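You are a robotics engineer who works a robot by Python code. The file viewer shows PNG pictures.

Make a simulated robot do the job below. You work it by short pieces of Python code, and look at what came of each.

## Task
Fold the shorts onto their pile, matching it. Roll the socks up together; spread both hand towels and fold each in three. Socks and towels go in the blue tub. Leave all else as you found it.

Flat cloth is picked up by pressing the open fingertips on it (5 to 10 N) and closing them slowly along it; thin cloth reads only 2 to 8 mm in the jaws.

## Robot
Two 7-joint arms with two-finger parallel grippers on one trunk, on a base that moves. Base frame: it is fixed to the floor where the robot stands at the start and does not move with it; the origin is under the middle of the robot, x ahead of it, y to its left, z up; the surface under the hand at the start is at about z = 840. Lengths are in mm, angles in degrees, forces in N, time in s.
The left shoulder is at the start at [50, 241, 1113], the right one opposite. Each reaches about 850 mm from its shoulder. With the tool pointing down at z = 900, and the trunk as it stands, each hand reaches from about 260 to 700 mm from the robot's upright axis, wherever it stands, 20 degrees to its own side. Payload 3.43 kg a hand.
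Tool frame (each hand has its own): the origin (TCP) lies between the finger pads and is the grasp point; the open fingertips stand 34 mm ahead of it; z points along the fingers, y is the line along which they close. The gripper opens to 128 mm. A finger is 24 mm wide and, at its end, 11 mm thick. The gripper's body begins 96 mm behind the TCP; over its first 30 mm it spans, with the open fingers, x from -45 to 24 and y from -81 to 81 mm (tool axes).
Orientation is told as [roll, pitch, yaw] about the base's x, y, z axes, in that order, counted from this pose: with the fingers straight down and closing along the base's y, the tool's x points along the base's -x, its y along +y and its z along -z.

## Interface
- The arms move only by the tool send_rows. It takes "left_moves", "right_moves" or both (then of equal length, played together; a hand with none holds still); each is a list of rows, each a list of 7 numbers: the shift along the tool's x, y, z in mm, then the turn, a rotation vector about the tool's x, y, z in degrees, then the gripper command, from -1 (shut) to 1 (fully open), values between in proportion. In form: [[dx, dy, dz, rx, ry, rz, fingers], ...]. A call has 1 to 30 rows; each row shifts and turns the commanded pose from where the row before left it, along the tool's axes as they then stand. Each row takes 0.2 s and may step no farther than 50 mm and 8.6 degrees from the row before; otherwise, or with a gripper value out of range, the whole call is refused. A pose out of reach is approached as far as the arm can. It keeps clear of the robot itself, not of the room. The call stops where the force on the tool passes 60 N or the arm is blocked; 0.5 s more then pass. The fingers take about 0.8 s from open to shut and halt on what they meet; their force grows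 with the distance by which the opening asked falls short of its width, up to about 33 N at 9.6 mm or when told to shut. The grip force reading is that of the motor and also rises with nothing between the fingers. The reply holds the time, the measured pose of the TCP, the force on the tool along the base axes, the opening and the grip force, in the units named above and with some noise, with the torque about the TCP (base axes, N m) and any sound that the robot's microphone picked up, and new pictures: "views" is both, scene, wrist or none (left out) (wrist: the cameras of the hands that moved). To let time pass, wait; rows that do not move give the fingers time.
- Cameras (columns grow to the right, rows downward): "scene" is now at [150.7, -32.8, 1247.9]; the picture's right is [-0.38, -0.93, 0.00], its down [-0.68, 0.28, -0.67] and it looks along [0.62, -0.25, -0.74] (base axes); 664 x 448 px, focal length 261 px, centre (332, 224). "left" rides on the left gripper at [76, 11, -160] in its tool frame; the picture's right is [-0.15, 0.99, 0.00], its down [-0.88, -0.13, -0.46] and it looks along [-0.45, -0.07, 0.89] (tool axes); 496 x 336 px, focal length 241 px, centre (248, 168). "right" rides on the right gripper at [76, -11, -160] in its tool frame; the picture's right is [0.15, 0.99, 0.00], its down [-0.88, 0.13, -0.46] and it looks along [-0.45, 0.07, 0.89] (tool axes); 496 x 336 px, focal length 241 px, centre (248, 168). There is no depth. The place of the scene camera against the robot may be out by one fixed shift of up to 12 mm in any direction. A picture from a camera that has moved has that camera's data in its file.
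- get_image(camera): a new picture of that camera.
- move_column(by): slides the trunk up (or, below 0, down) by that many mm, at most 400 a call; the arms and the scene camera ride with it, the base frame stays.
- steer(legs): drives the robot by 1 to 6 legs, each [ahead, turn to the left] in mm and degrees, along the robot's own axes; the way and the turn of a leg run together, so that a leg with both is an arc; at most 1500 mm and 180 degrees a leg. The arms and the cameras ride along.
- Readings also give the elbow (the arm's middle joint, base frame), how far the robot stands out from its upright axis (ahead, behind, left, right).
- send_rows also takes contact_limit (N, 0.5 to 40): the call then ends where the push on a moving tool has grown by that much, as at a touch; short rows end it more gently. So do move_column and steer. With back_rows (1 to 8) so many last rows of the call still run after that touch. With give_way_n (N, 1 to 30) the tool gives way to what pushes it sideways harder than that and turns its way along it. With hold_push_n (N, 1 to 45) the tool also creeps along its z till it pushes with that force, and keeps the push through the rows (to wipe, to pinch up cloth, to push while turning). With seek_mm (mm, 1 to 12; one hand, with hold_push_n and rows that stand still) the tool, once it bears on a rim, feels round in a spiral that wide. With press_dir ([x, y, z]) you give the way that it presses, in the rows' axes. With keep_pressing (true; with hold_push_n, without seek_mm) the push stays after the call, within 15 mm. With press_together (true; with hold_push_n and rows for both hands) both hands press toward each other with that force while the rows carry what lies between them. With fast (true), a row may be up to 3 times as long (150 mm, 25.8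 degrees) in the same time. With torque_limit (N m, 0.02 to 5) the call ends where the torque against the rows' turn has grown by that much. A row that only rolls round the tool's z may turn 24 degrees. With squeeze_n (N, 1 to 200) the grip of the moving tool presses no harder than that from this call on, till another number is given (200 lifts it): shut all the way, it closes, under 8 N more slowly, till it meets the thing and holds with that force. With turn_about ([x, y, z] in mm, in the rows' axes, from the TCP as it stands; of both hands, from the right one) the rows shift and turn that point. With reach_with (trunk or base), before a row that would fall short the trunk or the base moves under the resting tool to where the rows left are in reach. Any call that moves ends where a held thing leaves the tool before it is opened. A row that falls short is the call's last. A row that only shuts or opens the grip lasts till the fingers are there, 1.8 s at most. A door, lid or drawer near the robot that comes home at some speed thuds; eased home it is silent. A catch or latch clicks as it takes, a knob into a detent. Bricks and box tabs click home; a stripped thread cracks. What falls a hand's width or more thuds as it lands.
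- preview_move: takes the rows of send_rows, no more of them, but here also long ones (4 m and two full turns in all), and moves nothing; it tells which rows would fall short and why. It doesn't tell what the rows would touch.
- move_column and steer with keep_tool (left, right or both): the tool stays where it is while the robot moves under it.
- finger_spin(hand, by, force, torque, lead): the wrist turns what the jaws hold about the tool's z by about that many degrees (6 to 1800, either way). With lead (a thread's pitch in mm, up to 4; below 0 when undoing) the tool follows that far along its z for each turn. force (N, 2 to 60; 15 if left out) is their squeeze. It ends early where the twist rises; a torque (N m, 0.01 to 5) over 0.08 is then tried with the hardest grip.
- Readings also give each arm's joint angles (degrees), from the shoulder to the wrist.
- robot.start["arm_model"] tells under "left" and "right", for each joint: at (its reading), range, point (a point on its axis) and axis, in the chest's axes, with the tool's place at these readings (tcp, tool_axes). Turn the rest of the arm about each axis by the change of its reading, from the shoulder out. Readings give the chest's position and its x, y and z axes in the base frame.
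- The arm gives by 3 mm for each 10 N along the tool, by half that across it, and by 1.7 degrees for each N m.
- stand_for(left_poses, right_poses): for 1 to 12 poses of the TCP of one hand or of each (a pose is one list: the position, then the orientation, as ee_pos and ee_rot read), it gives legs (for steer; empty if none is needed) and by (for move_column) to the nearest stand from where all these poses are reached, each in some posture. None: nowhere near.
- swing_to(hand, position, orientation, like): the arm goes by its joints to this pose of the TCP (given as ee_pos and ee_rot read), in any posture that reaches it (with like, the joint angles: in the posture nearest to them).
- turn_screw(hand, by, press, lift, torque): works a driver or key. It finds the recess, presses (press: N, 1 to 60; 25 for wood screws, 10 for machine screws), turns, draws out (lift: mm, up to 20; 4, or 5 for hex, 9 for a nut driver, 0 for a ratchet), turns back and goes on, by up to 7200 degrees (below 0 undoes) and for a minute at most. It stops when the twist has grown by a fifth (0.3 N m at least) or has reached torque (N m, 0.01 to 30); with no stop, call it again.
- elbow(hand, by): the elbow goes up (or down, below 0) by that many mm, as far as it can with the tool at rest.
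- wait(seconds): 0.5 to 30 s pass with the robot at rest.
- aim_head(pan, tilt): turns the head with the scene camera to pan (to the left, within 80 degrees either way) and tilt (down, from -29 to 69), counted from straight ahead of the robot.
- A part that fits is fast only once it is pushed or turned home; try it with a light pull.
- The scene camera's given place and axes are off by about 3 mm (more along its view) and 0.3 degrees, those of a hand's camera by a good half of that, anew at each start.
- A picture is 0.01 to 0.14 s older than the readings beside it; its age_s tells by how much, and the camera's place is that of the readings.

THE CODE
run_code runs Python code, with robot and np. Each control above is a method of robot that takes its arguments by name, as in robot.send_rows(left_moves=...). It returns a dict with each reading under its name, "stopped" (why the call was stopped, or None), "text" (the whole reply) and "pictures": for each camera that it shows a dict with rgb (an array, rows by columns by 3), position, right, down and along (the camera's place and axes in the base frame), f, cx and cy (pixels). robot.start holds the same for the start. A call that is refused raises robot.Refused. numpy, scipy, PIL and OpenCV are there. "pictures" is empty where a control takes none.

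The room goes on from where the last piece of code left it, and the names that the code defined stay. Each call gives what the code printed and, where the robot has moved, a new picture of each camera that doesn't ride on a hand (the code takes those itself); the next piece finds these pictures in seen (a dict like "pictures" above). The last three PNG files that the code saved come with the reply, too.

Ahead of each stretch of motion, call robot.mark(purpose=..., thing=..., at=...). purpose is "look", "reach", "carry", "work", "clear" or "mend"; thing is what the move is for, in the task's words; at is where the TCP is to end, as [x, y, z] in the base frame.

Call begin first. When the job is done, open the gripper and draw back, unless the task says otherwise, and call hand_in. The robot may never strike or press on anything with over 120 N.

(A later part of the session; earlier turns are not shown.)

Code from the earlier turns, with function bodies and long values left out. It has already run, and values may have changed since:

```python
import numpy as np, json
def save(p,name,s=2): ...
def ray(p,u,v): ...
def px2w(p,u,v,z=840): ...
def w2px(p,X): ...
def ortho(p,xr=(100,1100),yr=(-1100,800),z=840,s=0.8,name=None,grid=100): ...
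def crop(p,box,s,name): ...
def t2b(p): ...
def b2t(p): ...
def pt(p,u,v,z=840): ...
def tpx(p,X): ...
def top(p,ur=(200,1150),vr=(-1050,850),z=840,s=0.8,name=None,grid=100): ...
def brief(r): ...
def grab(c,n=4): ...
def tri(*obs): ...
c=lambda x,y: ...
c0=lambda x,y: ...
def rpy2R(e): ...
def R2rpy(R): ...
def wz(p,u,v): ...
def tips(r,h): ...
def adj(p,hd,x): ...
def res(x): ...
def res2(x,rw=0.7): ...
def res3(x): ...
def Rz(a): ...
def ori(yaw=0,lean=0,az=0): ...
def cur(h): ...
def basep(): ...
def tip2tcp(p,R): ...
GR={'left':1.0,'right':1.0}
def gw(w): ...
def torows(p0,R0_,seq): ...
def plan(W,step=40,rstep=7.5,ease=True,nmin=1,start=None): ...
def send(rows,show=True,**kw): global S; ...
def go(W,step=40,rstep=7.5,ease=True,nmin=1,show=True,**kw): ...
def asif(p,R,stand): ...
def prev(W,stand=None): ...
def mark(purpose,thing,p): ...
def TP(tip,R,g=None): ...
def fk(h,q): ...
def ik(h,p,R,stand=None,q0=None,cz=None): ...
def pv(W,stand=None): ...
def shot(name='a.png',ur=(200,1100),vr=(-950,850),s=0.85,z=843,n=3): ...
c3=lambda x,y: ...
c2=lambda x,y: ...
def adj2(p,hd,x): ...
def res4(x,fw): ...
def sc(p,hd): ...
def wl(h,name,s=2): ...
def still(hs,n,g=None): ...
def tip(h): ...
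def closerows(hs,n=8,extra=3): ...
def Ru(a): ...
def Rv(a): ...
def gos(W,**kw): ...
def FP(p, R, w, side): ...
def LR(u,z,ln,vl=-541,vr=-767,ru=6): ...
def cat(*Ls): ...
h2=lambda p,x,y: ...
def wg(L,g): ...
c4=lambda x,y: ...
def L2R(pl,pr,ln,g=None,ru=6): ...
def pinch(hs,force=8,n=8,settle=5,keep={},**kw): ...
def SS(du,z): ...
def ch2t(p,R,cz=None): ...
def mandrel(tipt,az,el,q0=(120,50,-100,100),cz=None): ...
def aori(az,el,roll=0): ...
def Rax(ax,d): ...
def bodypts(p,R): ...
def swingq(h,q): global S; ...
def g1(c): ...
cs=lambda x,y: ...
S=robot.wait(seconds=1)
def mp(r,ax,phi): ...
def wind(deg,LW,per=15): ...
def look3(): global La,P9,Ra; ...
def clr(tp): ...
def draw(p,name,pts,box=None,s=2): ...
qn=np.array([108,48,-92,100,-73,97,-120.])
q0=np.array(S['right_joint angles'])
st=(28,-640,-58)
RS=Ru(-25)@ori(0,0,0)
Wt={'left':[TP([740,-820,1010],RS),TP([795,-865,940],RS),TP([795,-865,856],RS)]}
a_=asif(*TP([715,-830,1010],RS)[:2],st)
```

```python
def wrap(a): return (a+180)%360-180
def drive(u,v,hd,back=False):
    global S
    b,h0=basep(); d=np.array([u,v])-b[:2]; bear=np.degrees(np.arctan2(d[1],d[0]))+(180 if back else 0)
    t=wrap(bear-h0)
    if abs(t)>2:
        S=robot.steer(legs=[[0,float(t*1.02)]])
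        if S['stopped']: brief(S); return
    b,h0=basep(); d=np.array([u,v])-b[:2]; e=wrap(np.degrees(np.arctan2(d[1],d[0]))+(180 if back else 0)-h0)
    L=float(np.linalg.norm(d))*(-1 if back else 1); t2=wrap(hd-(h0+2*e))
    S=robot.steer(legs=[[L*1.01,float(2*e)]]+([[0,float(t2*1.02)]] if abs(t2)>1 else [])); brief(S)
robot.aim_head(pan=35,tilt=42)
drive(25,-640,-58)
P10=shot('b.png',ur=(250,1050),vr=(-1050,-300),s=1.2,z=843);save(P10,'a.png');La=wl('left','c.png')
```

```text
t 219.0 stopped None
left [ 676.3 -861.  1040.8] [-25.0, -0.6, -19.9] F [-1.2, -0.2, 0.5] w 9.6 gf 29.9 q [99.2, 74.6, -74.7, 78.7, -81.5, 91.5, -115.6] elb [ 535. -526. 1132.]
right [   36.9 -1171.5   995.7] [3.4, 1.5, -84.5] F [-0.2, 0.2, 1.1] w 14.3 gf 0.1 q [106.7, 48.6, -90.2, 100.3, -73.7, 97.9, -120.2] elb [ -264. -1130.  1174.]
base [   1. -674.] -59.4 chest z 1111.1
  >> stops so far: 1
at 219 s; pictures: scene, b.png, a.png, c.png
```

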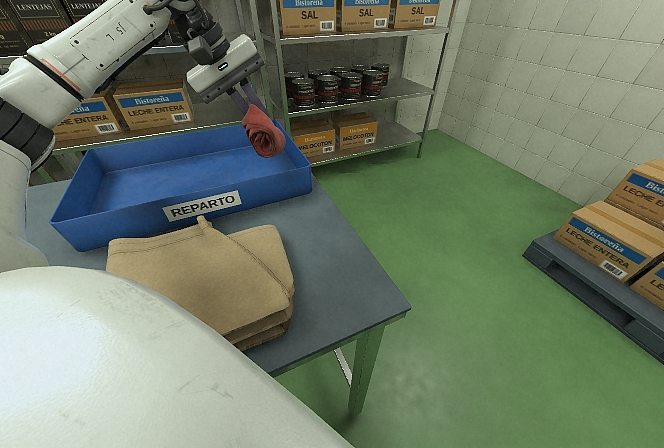

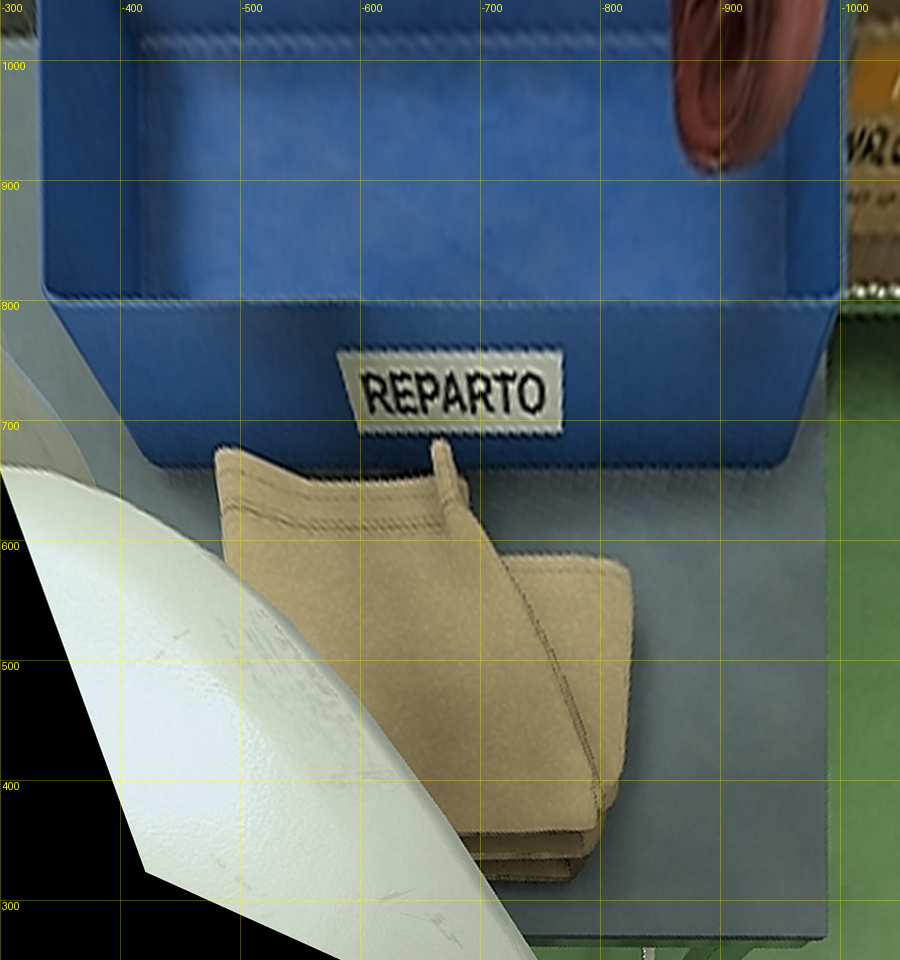

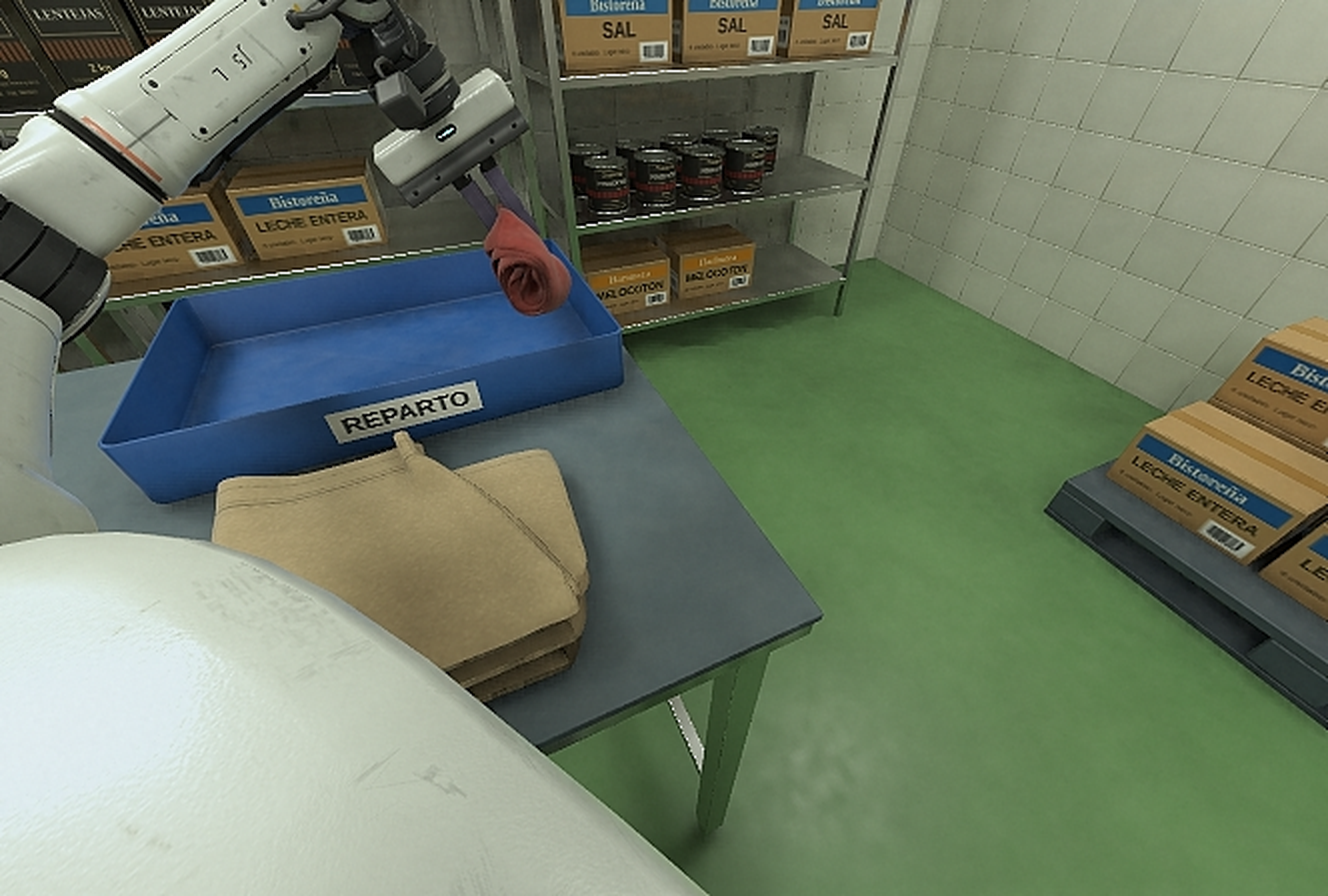

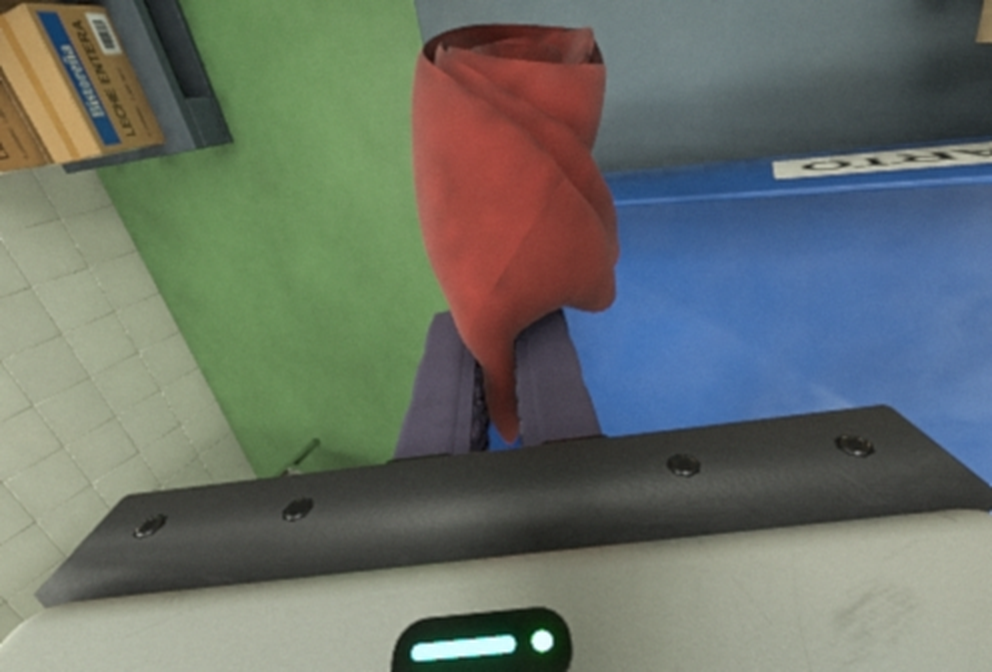

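```python
W={'left':[TP([770,-888,985],RS),TP([788,-892,920],RS),TP([788,-892,857],RS)]}
mark('carry','socks',W['left'][-1][0])
if gos(W,step=30):
    La=wl('left','c.png')
    mark('clear','socks',[770,-830,1030])
    gos({'left':[TP([788,-892,860],RS,gw(26)),TP([788,-892,864],RS,gw(50)),TP([788,-892,868],RS,gw(66))]},step=3,show=False,squeeze_n=200)
    gos({'left':[TP([792,-872,912],RS,gw(72)),TP([760,-830,1000],RS,gw(72))]},step=30)
    P10=sc(grab('scene'),S['robot x, y, heading'][2]);crop(P10,(170,80,350,220),6,'a.png');La=wl('left','b.png')
```

```text
t 221.7 stopped None
left [ 787.8 -877.1  888.4] [-25.1, 0.1, -18.6] F [-0.1, -0.2, 1.9] w 9.6 gf 29.7 q [81.7, 59.9, -73.9, 40.1, -79.6, 77.1, -143.0] elb [ 542. -605. 1092.]
right [   37.3 -1171.2   995.9] [3.5, 1.5, -84.5] F [-0.3, -0.2, 1.2] w 14.3 gf 0.1 q [106.7, 48.6, -90.2, 100.3, -73.7, 97.8, -120.2] elb [ -264. -1130.  1174.]
base [   1. -674.] -59.4 chest z 1111.1
  >> left joints allow a turn about the tool's z of: [30.0, -310.0]
  >> stops so far: 1
t 225.0 stopped None
left [ 759.9 -816.3 1030.9] [-25.0, -0.2, -18.8] F [1.4, 0.0, -1.0] w 72.0 gf 0.0 q [97.6, 70.8, -71.2, 55.6, -85.0, 95.0, -133.7] elb [ 539. -546. 1133.]
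right [   37.5 -1171.2   995.8] [3.5, 1.5, -84.5] F [-0.5, -0.2, 0.7] w 14.3 gf 0.0 q [106.7, 48.6, -90.2, 100.3, -73.7, 97.8, -120.2] elb [ -264. -1130.  1174.]
base [   1. -674.] -59.4 chest z 1111.1
  >> left joints allow a turn about the tool's z of: [30.0, -300.0]
  >> stops so far: 1
at 225 s; pictures: scene, c.png, a.png, b.png
```

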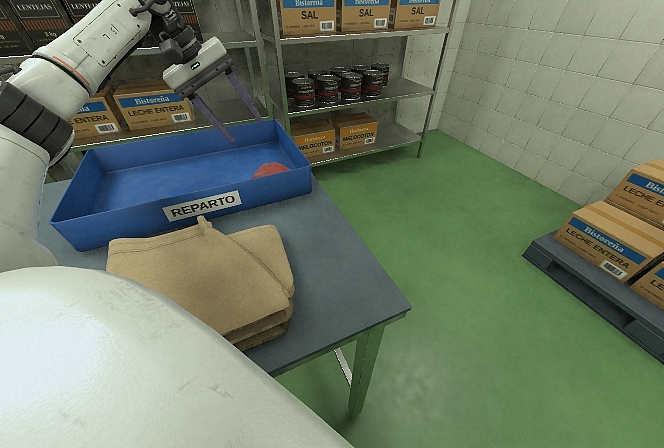

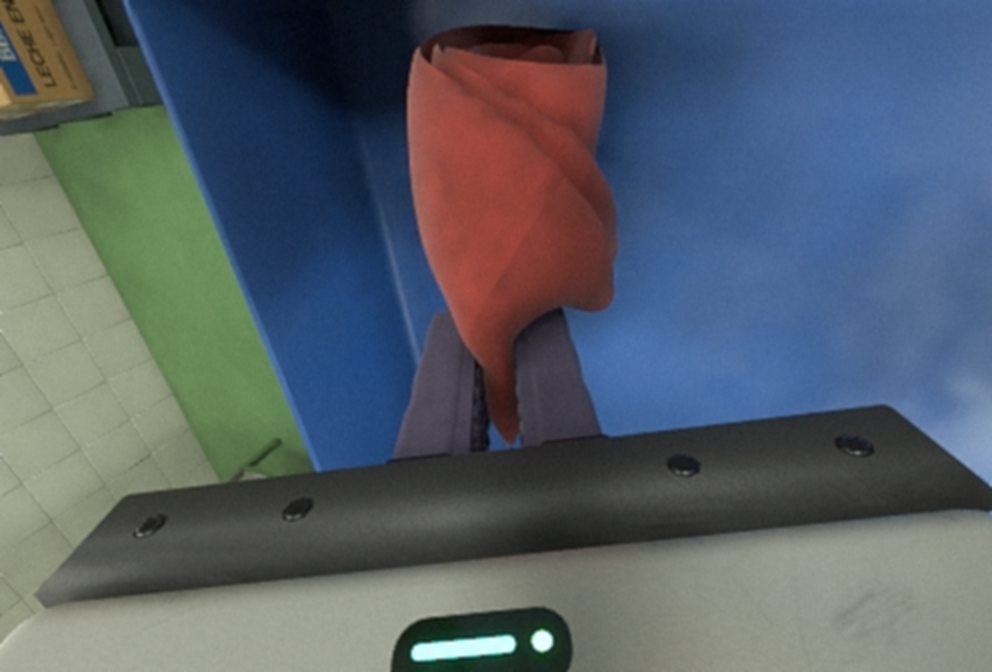

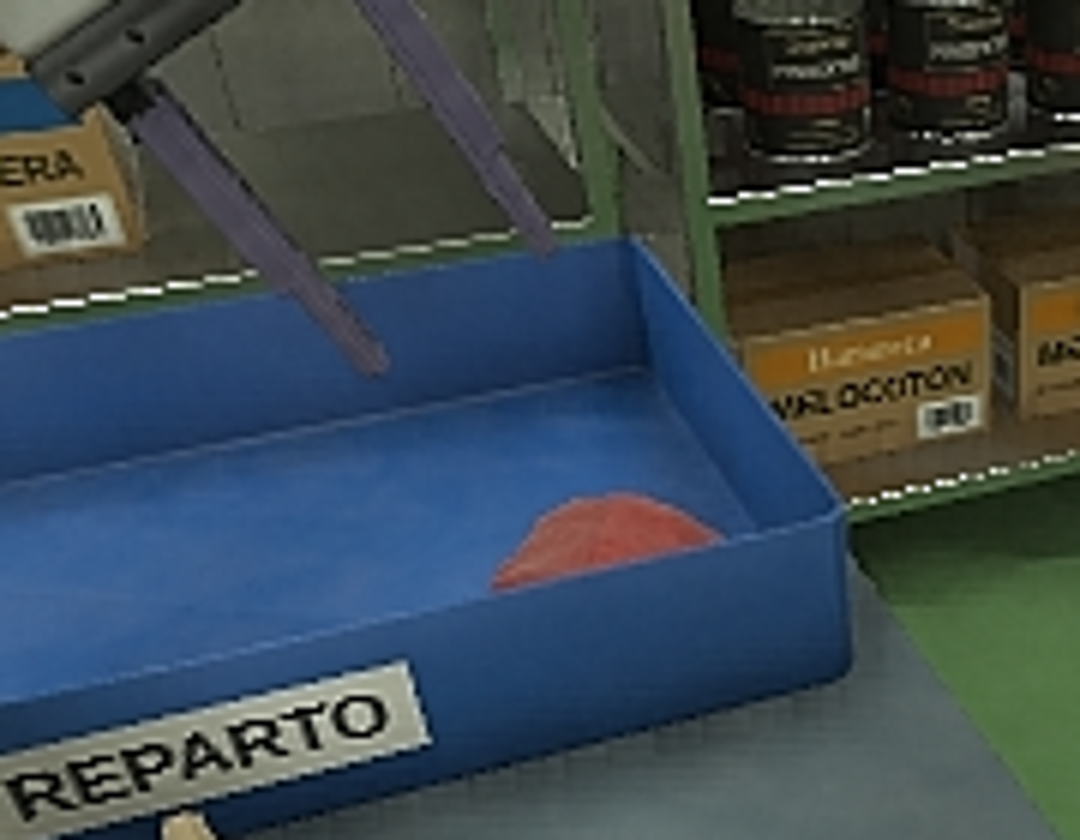

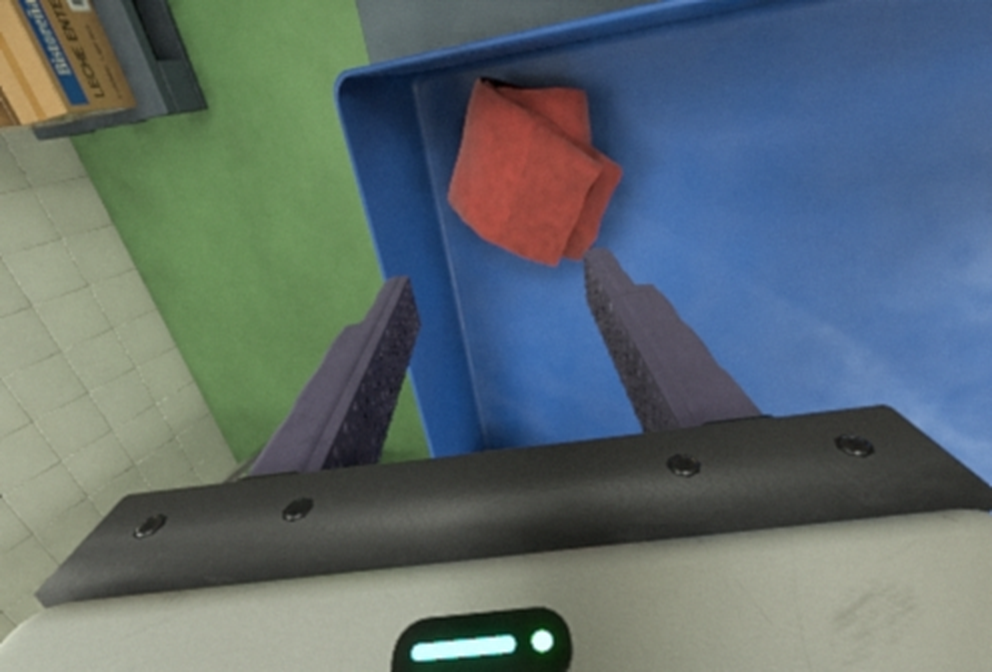

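```python
top(La,ur=(650,880),vr=(-980,-760),z=862,s=4,name='a.png',grid=25)
crop(La,(200,20,340,150),7,'b.png')
print(tri((P10,170+625/6,80+493/6),h2(La,520,253)))
```

```text
(array([ 785.6, -879.8,  884.2]), [7.9, 7.9])
at 225 s; pictures: a.png, b.png
```

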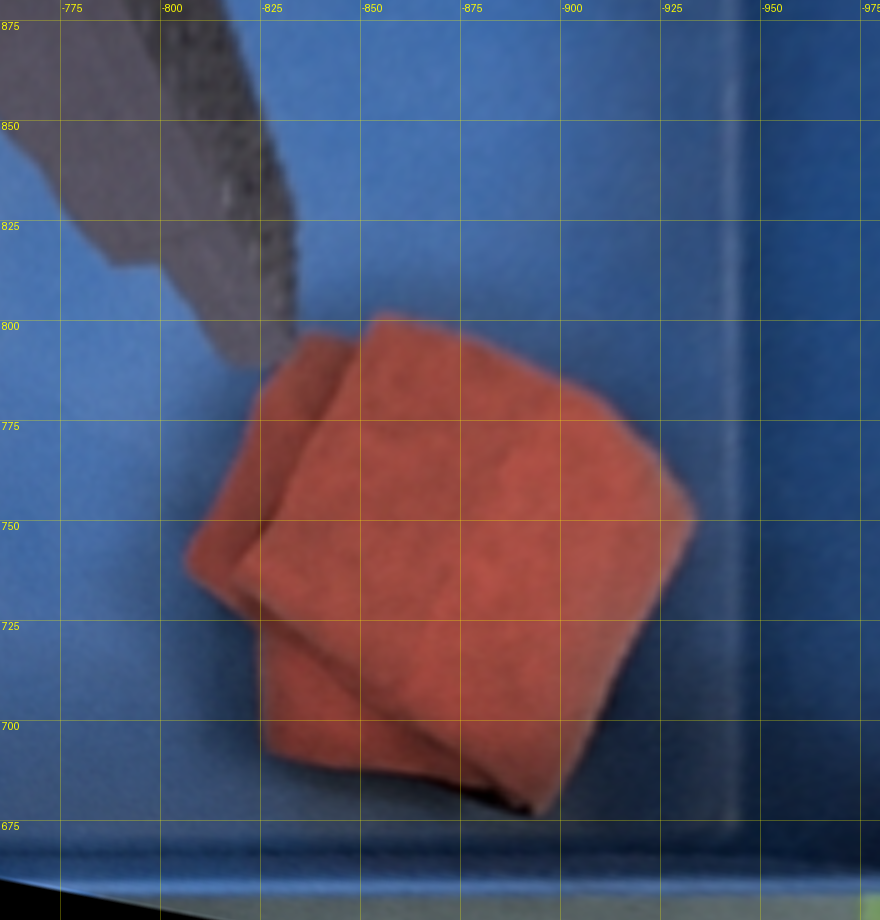

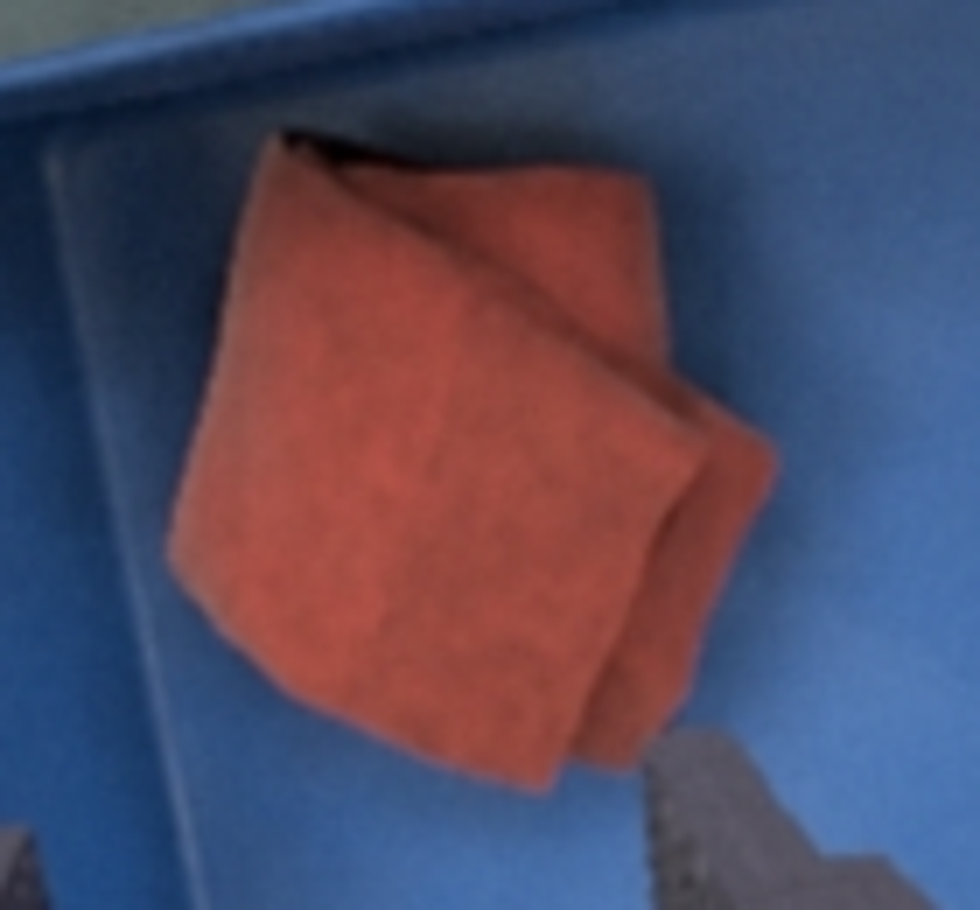

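```python
Lprev=La
RC=ori(-14,42,256)
W={'left':[TP([772,-800,905],RC,gw(46))]}
mark('mend','socks',tip2tcp([768,-828,862],RC))
gos(W,step=30)
La=wl('left','b.png'); crop(La,(150,20,350,220),5,'a.png')
```

```text
t 226.5 stopped None
left [ 777.5 -777.5  930.2] [-42.2, 0.2, -33.0] F [0.4, -1.7, 1.2] w 46.0 gf 0.0 q [75.8, 75.2, -68.1, 40.4, -57.0, 85.8, -171.2] elb [ 535. -522. 1095.]
right [   37.4 -1171.1   995.9] [3.5, 1.5, -84.5] F [-0.8, 0.2, 0.8] w 14.3 gf 0.1 q [106.7, 48.6, -90.2, 100.3, -73.7, 97.8, -120.2] elb [ -264. -1130.  1174.]
base [   1. -674.] -59.4 chest z 1111.1
  >> left joints allow a turn about the tool's z of: [0.0, -340.0]
  >> stops so far: 1
at 226 s; pictures: scene, b.png, a.png
```

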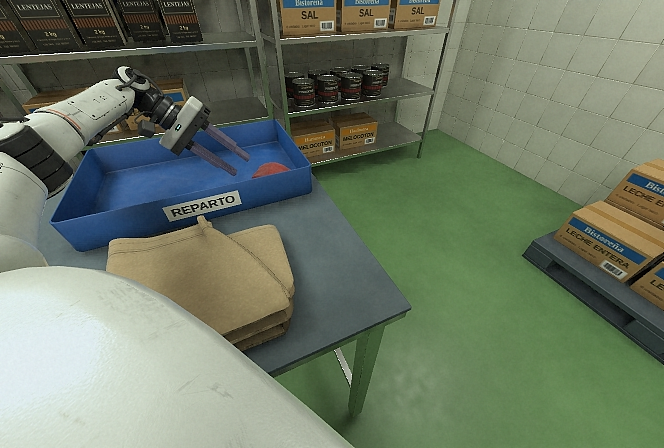

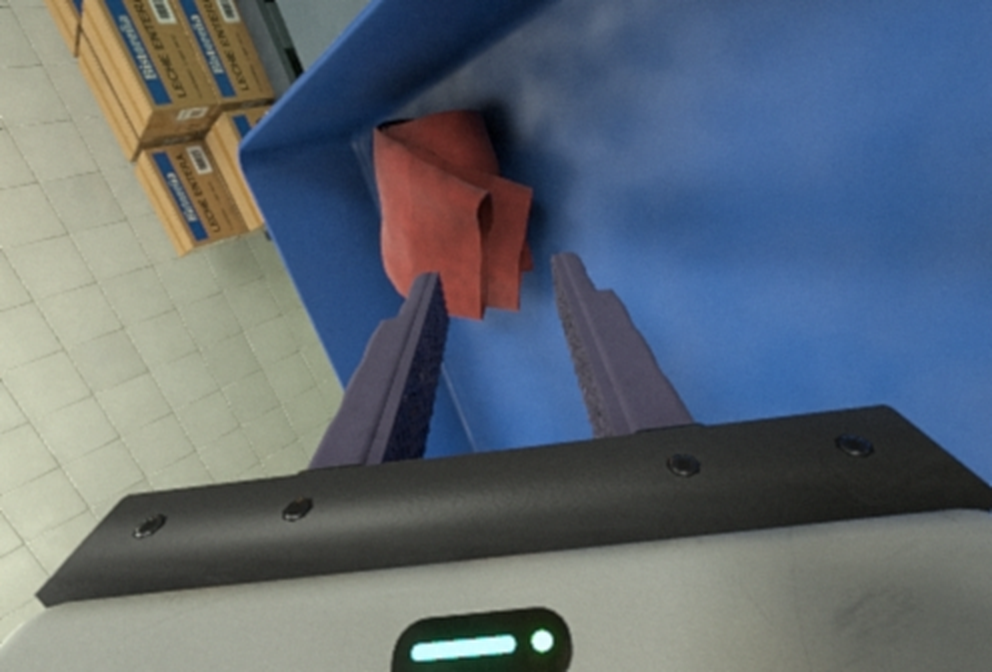

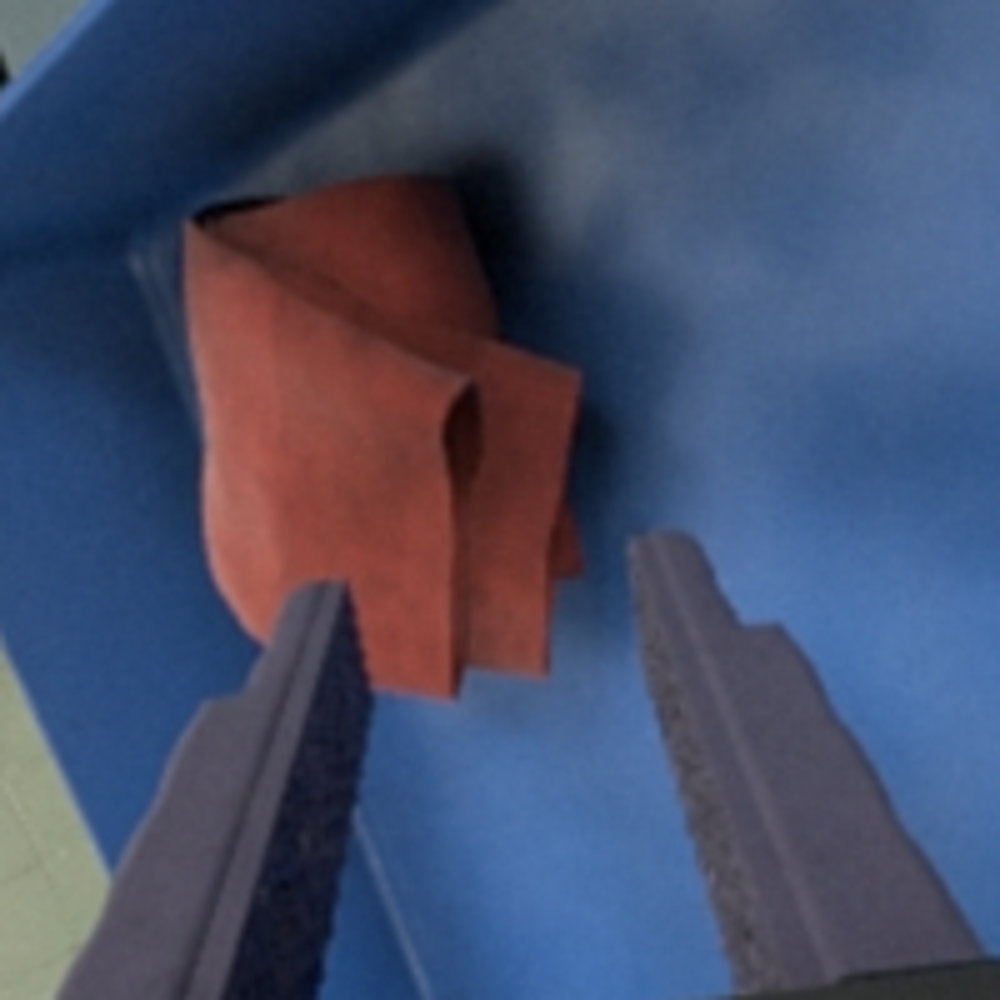

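```python
o=lambda x,y:(Lprev,200+x/7,20+y/7); w=lambda x,y:(La,150+x/5,20+y/5)
print('B near',tri(o(710,438),w(474,378)),'B far',tri(o(548,793),w(455,698)))
print('A near',tri(o(780,452),w(581,372)),'A far',tri(o(640,768),w(547,676)))
print('roll NL',tri(o(650,178),w(455,185)),'roll NR',tri(o(280,130),w(190,222)))
print('heel tip',pt(*w(582,575),845).round(),pt(*w(582,575),855).round())
```

```text
B near (array([ 731.9, -813.9,  877.4]), [0.2, 0.2]) B far (array([ 794.3, -847.4,  880.4]), [0.3, 0.3])
A near (array([ 738. , -806.6,  856.8]), [0.9, 0.9]) A far (array([ 795.7, -834. ,  864.5]), [0.4, 0.4])
roll NL (array([ 693.8, -830.2,  848.8]), [1.3, 1.3]) roll NR (array([ 677.8, -889.4,  871.4]), [2.1, 2.1])
heel tip [ 780. -833.  845.] [ 777. -824.  855.]
at 226 s; pictures: none, as the robot has not moved
```

```python
RC=ori(-10,42,260)
c=np.array([775,-839,869.])
W={'left':[TP(c-RC[:,2]*22,RC,gw(48)),TP(c,RC,gw(48))]}
if gos(W,step=12,show=False):
    La=wl('left','b.png')
    send({'left':[[0.1*(-1)**i,0,0,0,0,0,float(g)] for i,g in enumerate(np.linspace(GR['left'],-1,7)[1:])]+[[0,0,0,0,0,0,-1]]})
    La=wl('left','a.png')
```

```text
t 229.9 stopped None
left [ 779.2 -816.9  894.8] [-41.7, 0.2, -28.8] F [0.7, -0.4, -0.5] w 5.7 gf 26.3 q [74.5, 73.1, -74.5, 43.6, -53.0, 75.3, -167.0] elb [ 536. -533. 1087.]
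right [   37.4 -1171.2   995.8] [3.5, 1.5, -84.5] F [-0.6, -0.1, 0.7] w 14.3 gf 0.0 q [106.8, 48.6, -90.2, 100.2, -73.7, 97.9, -120.2] elb [ -264. -1130.  1174.]
base [   1. -674.] -59.4 chest z 1110.8
  >> left joints allow a turn about the tool's z of: [0.0, -340.0]
  >> stops so far: 1
at 230 s; pictures: scene, b.png, a.png
```

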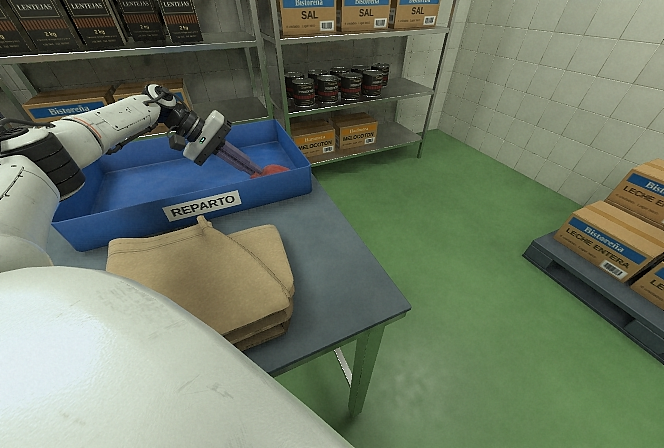

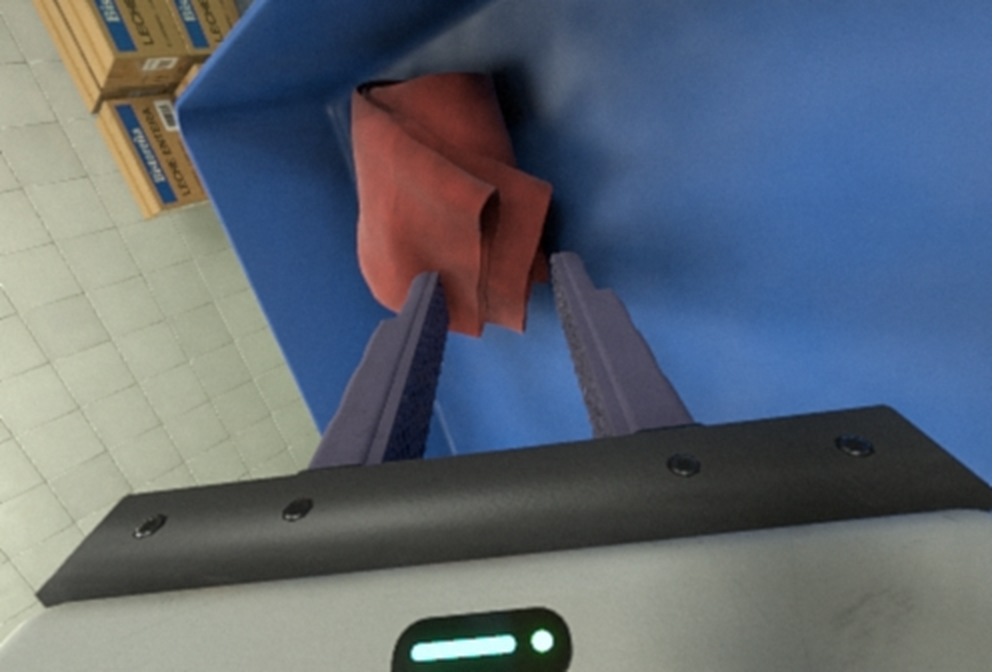

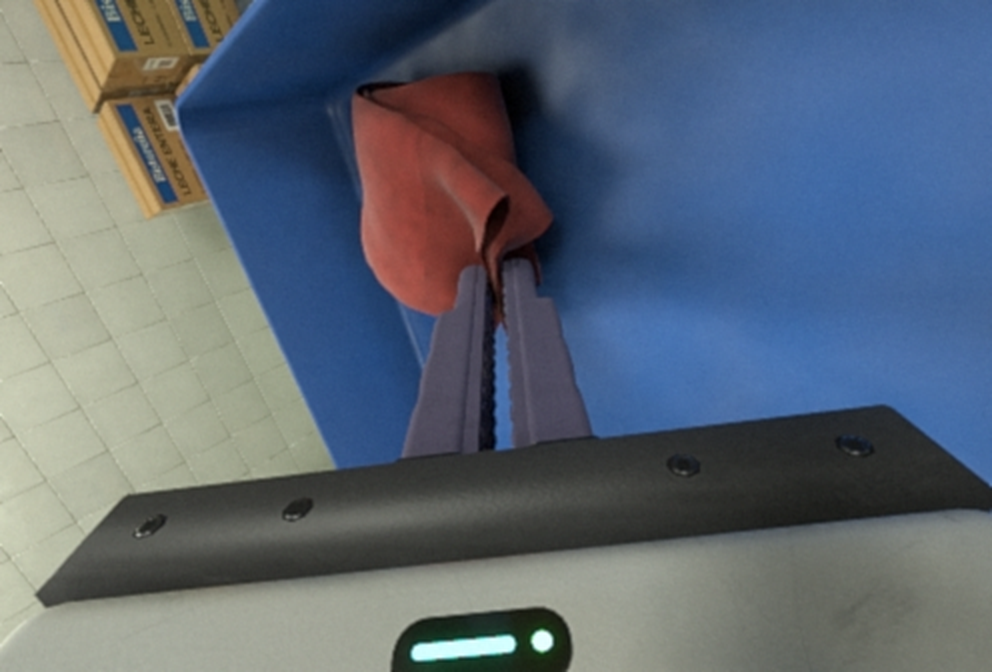

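```python
RC2=ori(5,42,275)
W={'left':[TP([772,-850,940],RC),TP([750,-840,1060],RC2)]}
mark('mend','socks',W['left'][-1][0])
gos(W,step=22)
P10=g1('scene');crop(P10,(130,40,370,220),5,'a.png');La=g1('left');save(La,'b.png')
```

```text
t 232.8 stopped None
left [ 747.7 -816.9 1085. ] [-42.2, -0.4, -13.9] F [1.2, -1.4, -0.7] w 5.7 gf 26.2 q [96.1, 81.6, -66.7, 68.2, -74.4, 83.8, -126.7] elb [ 525. -489. 1125.]
right [   37.5 -1171.3   995.7] [3.5, 1.5, -84.5] F [-0.8, -0.1, 0.2] w 14.3 gf 0.0 q [106.8, 48.6, -90.2, 100.2, -73.7, 97.9, -120.2] elb [ -264. -1130.  1174.]
base [   1. -674.] -59.4 chest z 1110.8
  >> left joints allow a turn about the tool's z of: [40.0, -300.0]
  >> stops so far: 1
at 233 s; pictures: scene, a.png, b.png
```

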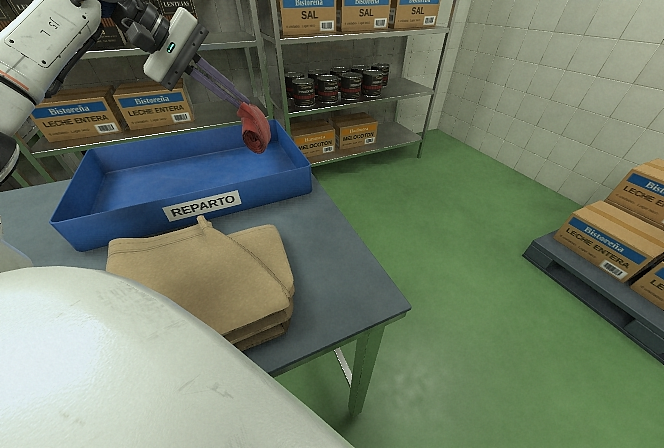

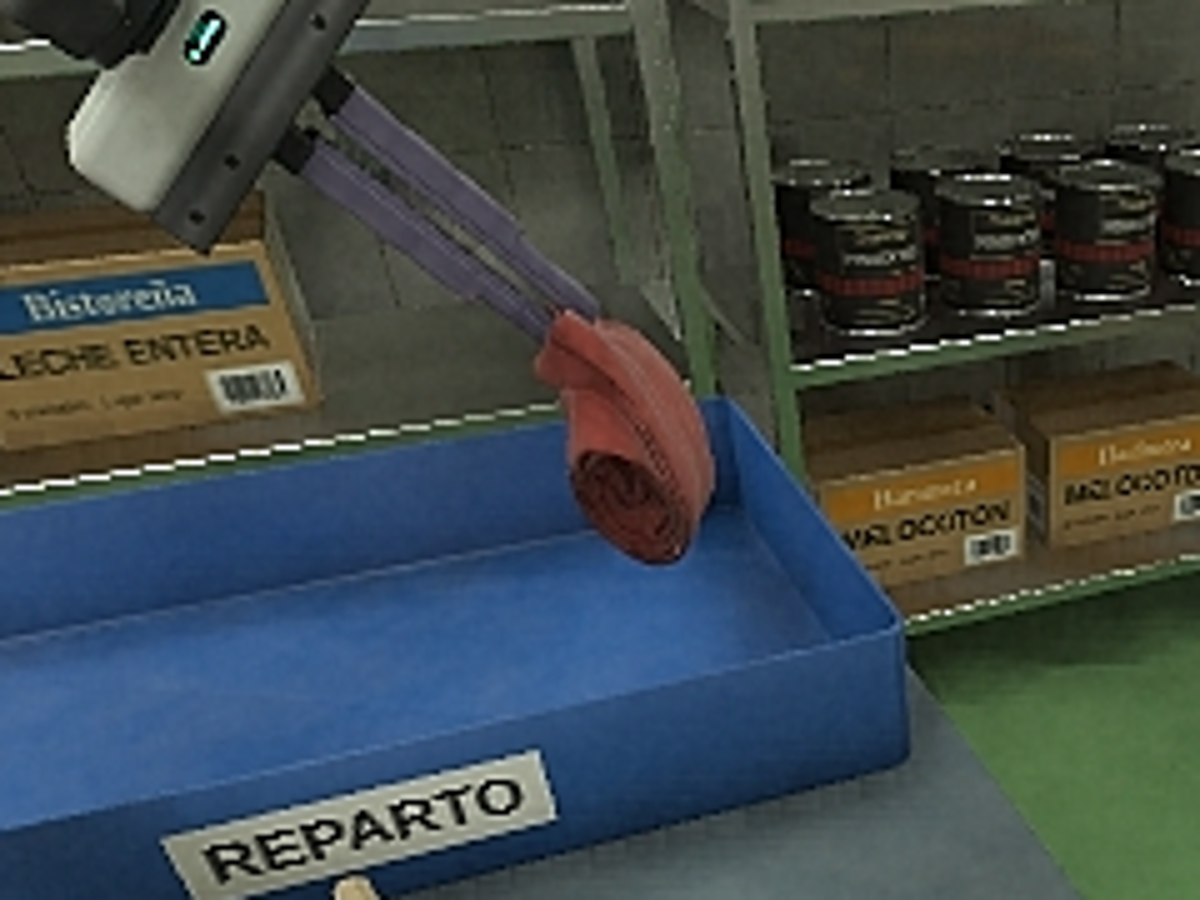

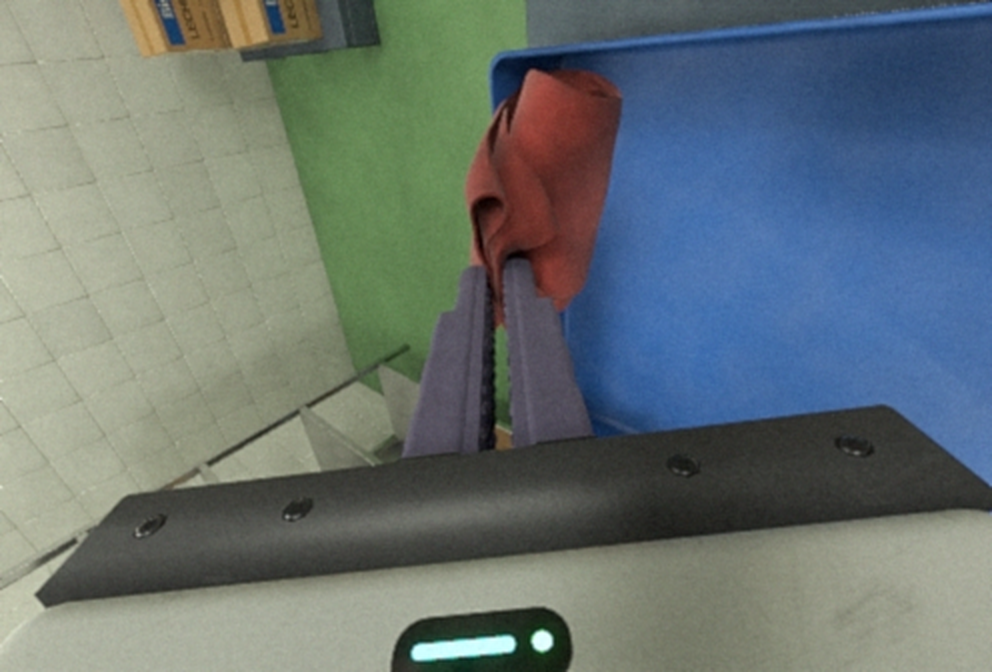

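```python
RC3=Rv(18)@ori(-5,42,265)
W={'left':[TP([600,-815,1130],RC2),TP([440,-790,1175],RC3)]}
mark('look','socks',W['left'][-1][0])
gos(W,step=32)
P10=sc(grab('scene',5),S['robot x, y, heading'][2]);La=wl('left','b.png')
u_,v_,_=tpx(P10,tip('left')); crop(P10,(int(u_)-50,int(v_)-20,int(u_)+70,int(v_)+120),7,'a.png')
```

```text
t 236.5 stopped None
left [ 449.5 -768.6 1199.5] [-43.7, 18.0, -24.0] F [-0.1, -1.8, -1.6] w 5.7 gf 26.3 q [105.3, 92.8, -49.7, 110.6, -46.7, 96.7, -79.6] elb [ 497. -429. 1123.]
right [   37.6 -1171.3   995.8] [3.5, 1.5, -84.5] F [-0.6, -0.4, 0.7] w 14.3 gf 0.0 q [106.8, 48.6, -90.2, 100.2, -73.7, 97.9, -120.2] elb [ -264. -1130.  1174.]
base [   1. -674.] -59.4 chest z 1110.8
  >> left joints allow a turn about the tool's z of: [90.0, -250.0]
  >> stops so far: 1
at 237 s; pictures: scene, b.png, a.png
```

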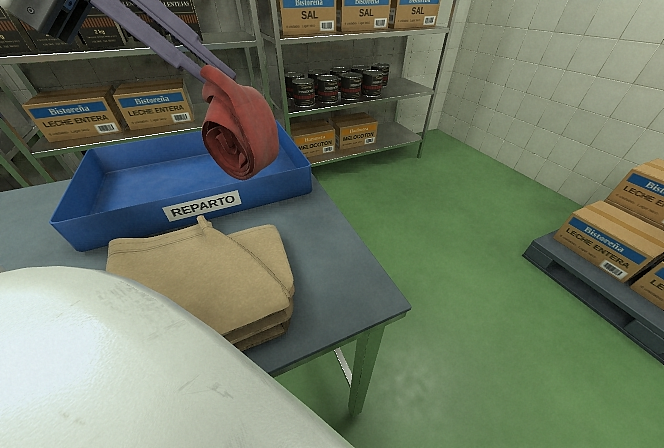

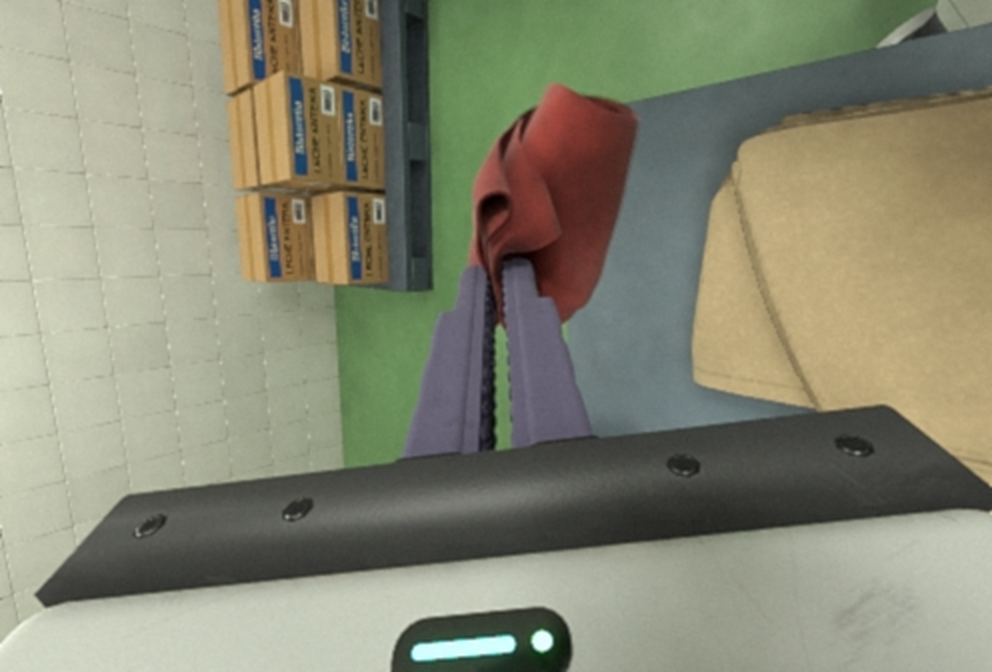

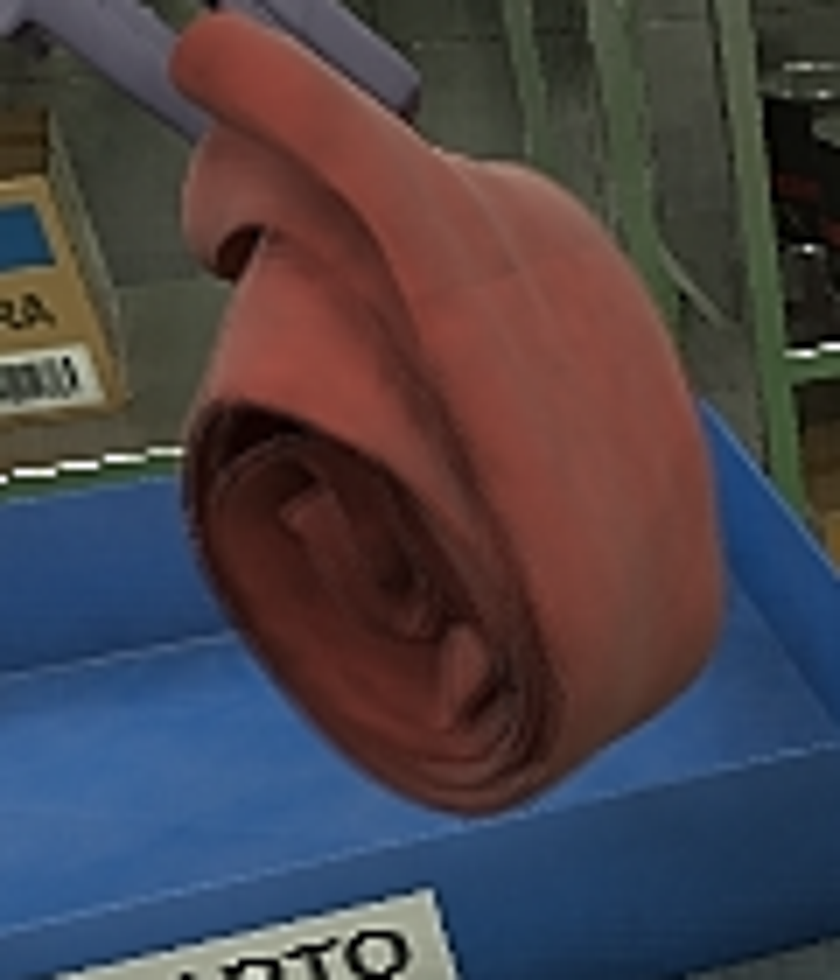

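```python
u0,v0=int(u_)-50,int(v_)-20; s7=lambda x,y:(P10,u0+x/7,v0+y/7)
top_=tri(s7(245,402),h2(La,558,86)); lw=tri(s7(190,500),h2(La,636,118)); print(top_,lw,tip('left'))
pl,Rl_=cur('left')
for X in(top_[0],lw[0]): print('tool',(Rl_.T@(X-tip('left'))).round())
b,hd=basep()
def r2t(x,y,z): return b+Rz(hd)@np.array([x,y,0])+[0,0,z]
for cz in(1111,1170):
  for t,az,el in[((480,0,1060),66,-8),((460,30,1060),70,-5),((490,-20,1060),62,-10)]:
    m=mandrel(r2t(*t),az+hd,el,cz=cz); p,R=ch2t(*fk('right',np.r_[m[0],0,0,0])[:2],cz); z=R[:,2]; tp_=p+34*z
    lev=min(range(-330,-140,2),key=lambda s:abs(ch2t(*fk('right',np.r_[m[0],s/2,0,s/2])[:2],cz)[1][2,1]))
    A=np.degrees(np.arctan2(z[1],z[0])); a_=np.array([np.cos(np.radians(A)),np.sin(np.radians(A)),0]); n_=np.array([-a_[1],a_[0],0])
    print(cz,t,m[0],'az',round(A-hd),'el',m[3],'level at',lev)
    for yw in(0,30):
        tp=TP(tp_+[0,0,335],Rz(yw)@Rax(n_,-15)@Rax(a_,-50)@ori(A)); print('   hang',yw,ik('left',tp[0],tp[1],cz=cz,q0=[130,10,-70,80,-100,80,-60]))
    tp=TP(tp_+z*5,aori(A+180,-m[3],0)); print('   face',ik('left',tp[0],tp[1],cz=cz,q0=[90,40,-90,60,0,-90,0]),ik('left',tp[0],tp[1],cz=cz,q0=[90,40,-90,60,-160,90,0]))
```

```text
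(array([ 360.4, -767. , 1168.2]), [1.1, 1.1]) (array([ 372.8, -751. , 1149.7]), [5.3, 5.3]) [ 439.76522265 -791.26286343 1176.12219108]
tool [75. 35. 12.]
tool [59. 57. 10.]
1111 (480, 0, 1060) [ 100.9   59.9 -105.4  125.6] az 65 el -8 level at -270
   hang 0 (array([142.,   9., -69.,  64., -92., 101., -61.]), 0.0, array([233., 270., 249.]))
   hang 30 (array([ 149.,  -12.,  -78.,   40., -101.,  113.,  -49.]), 0.0, array([202., 159., 258.]))
   face (array([ 105.,   18., -147.,   59., -130.,  -99.,   58.]), 0.0, array([343., 325.,  59.])) (array([ 52.,   7., -11.,  59., -62., 105., -67.]), 0.0, array([ 305.,  276., -173.]))
1111 (460, 30, 1060) [ 90.8  56.9 -96.6 125.8] az 69 el -5 level at -274
   hang 0 (array([144.,  12., -69.,  70., -91., 105., -57.]), 0.0, array([224., 289., 253.]))
   hang 30 (array([152.,  -6., -84.,  48., -94., 115., -43.]), 0.0, array([190., 187., 272.]))
   face (array([ 111.,   28., -147.,   73., -136.,  -91.,   55.]), 0.0, array([317., 375.,  85.])) (array([ 46.,  14., -10.,  73., -60., 101., -61.]), 0.0, array([ 281.,  310., -195.]))
1111 (490, -20, 1060) [ 109.2   61.6 -112.9  125.6] az 62 el -10 level at -266
   hang 0 (array([141.,   6., -69.,  60., -93.,  99., -65.]), 0.0, array([238., 253., 247.]))
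   hang 30 (array([ 149.,  -16.,  -77.,   32., -102.,  110.,  -54.]), 0.0, array([199., 137., 252.]))
   face (array([  99.,   11., -147.,   46., -126., -104.,   63.]), 0.0, array([355., 287.,  32.])) (array([ 58.,   2., -11.,  46., -64., 108., -72.]), 0.0, array([ 323.,  250., -149.]))
1170 (480, 0, 1060) [ 82.4  59.8 -95.9 123.8] az 65 el -8 level at -280
   hang 0 (array([137.,  15., -71.,  81., -92.,  98., -52.]), 0.0, array([252., 301., 228.]))
   hang 30 (array([144.,  -4., -79.,  62., -98., 113., -34.]), 0.0, array([230., 201., 250.]))
   face (array([  96.,   16., -147.,   53., -132., -100.,   55.]), 0.0, array([351., 316.,  17.])) (array([ 49.,   7., -12.,  53., -64., 107., -76.]), 0.0, array([ 296.,  275., -186.]))
1170 (460, 30, 1060) [ 74.3  56.1 -89.4 124.1] az 69 el -5 level at -284
   hang 0 (array([139.,  18., -70.,  86., -91., 102., -48.]), 0.0, array([241., 321., 232.]))
   hang 30 (array([147.,   1., -82.,  68., -93., 115., -30.]), 0.0, array([217., 225., 261.]))
   face (array([ 103.,   26., -147.,   69., -138.,  -92.,   51.]), 0.0, array([330., 366.,  48.])) (array([ 42.,  14., -11.,  69., -61., 103., -70.]), 0.0, array([ 267.,  310., -211.]))
1170 (490, -20, 1060) [  88.3   62.5 -101.1  123.9] az 62 el -10 level at -278
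   hang 0 (array([136.,  12., -71.,  77., -93.,  96., -55.]), 0.0, array([258., 286., 226.]))
   hang 30 (array([143.,  -7., -79.,  57., -99., 110., -38.]), 0.0, array([231., 184., 246.]))
   face (array([  90.,    8., -147.,   39., -128., -106.,   60.]), 0.0, array([358., 276., -15.])) (array([ 56.,   2., -12.,  39., -67., 111., -82.]), 0.0, array([ 317.,  247., -159.]))
at 237 s; pictures: none, as the robot has not moved
```

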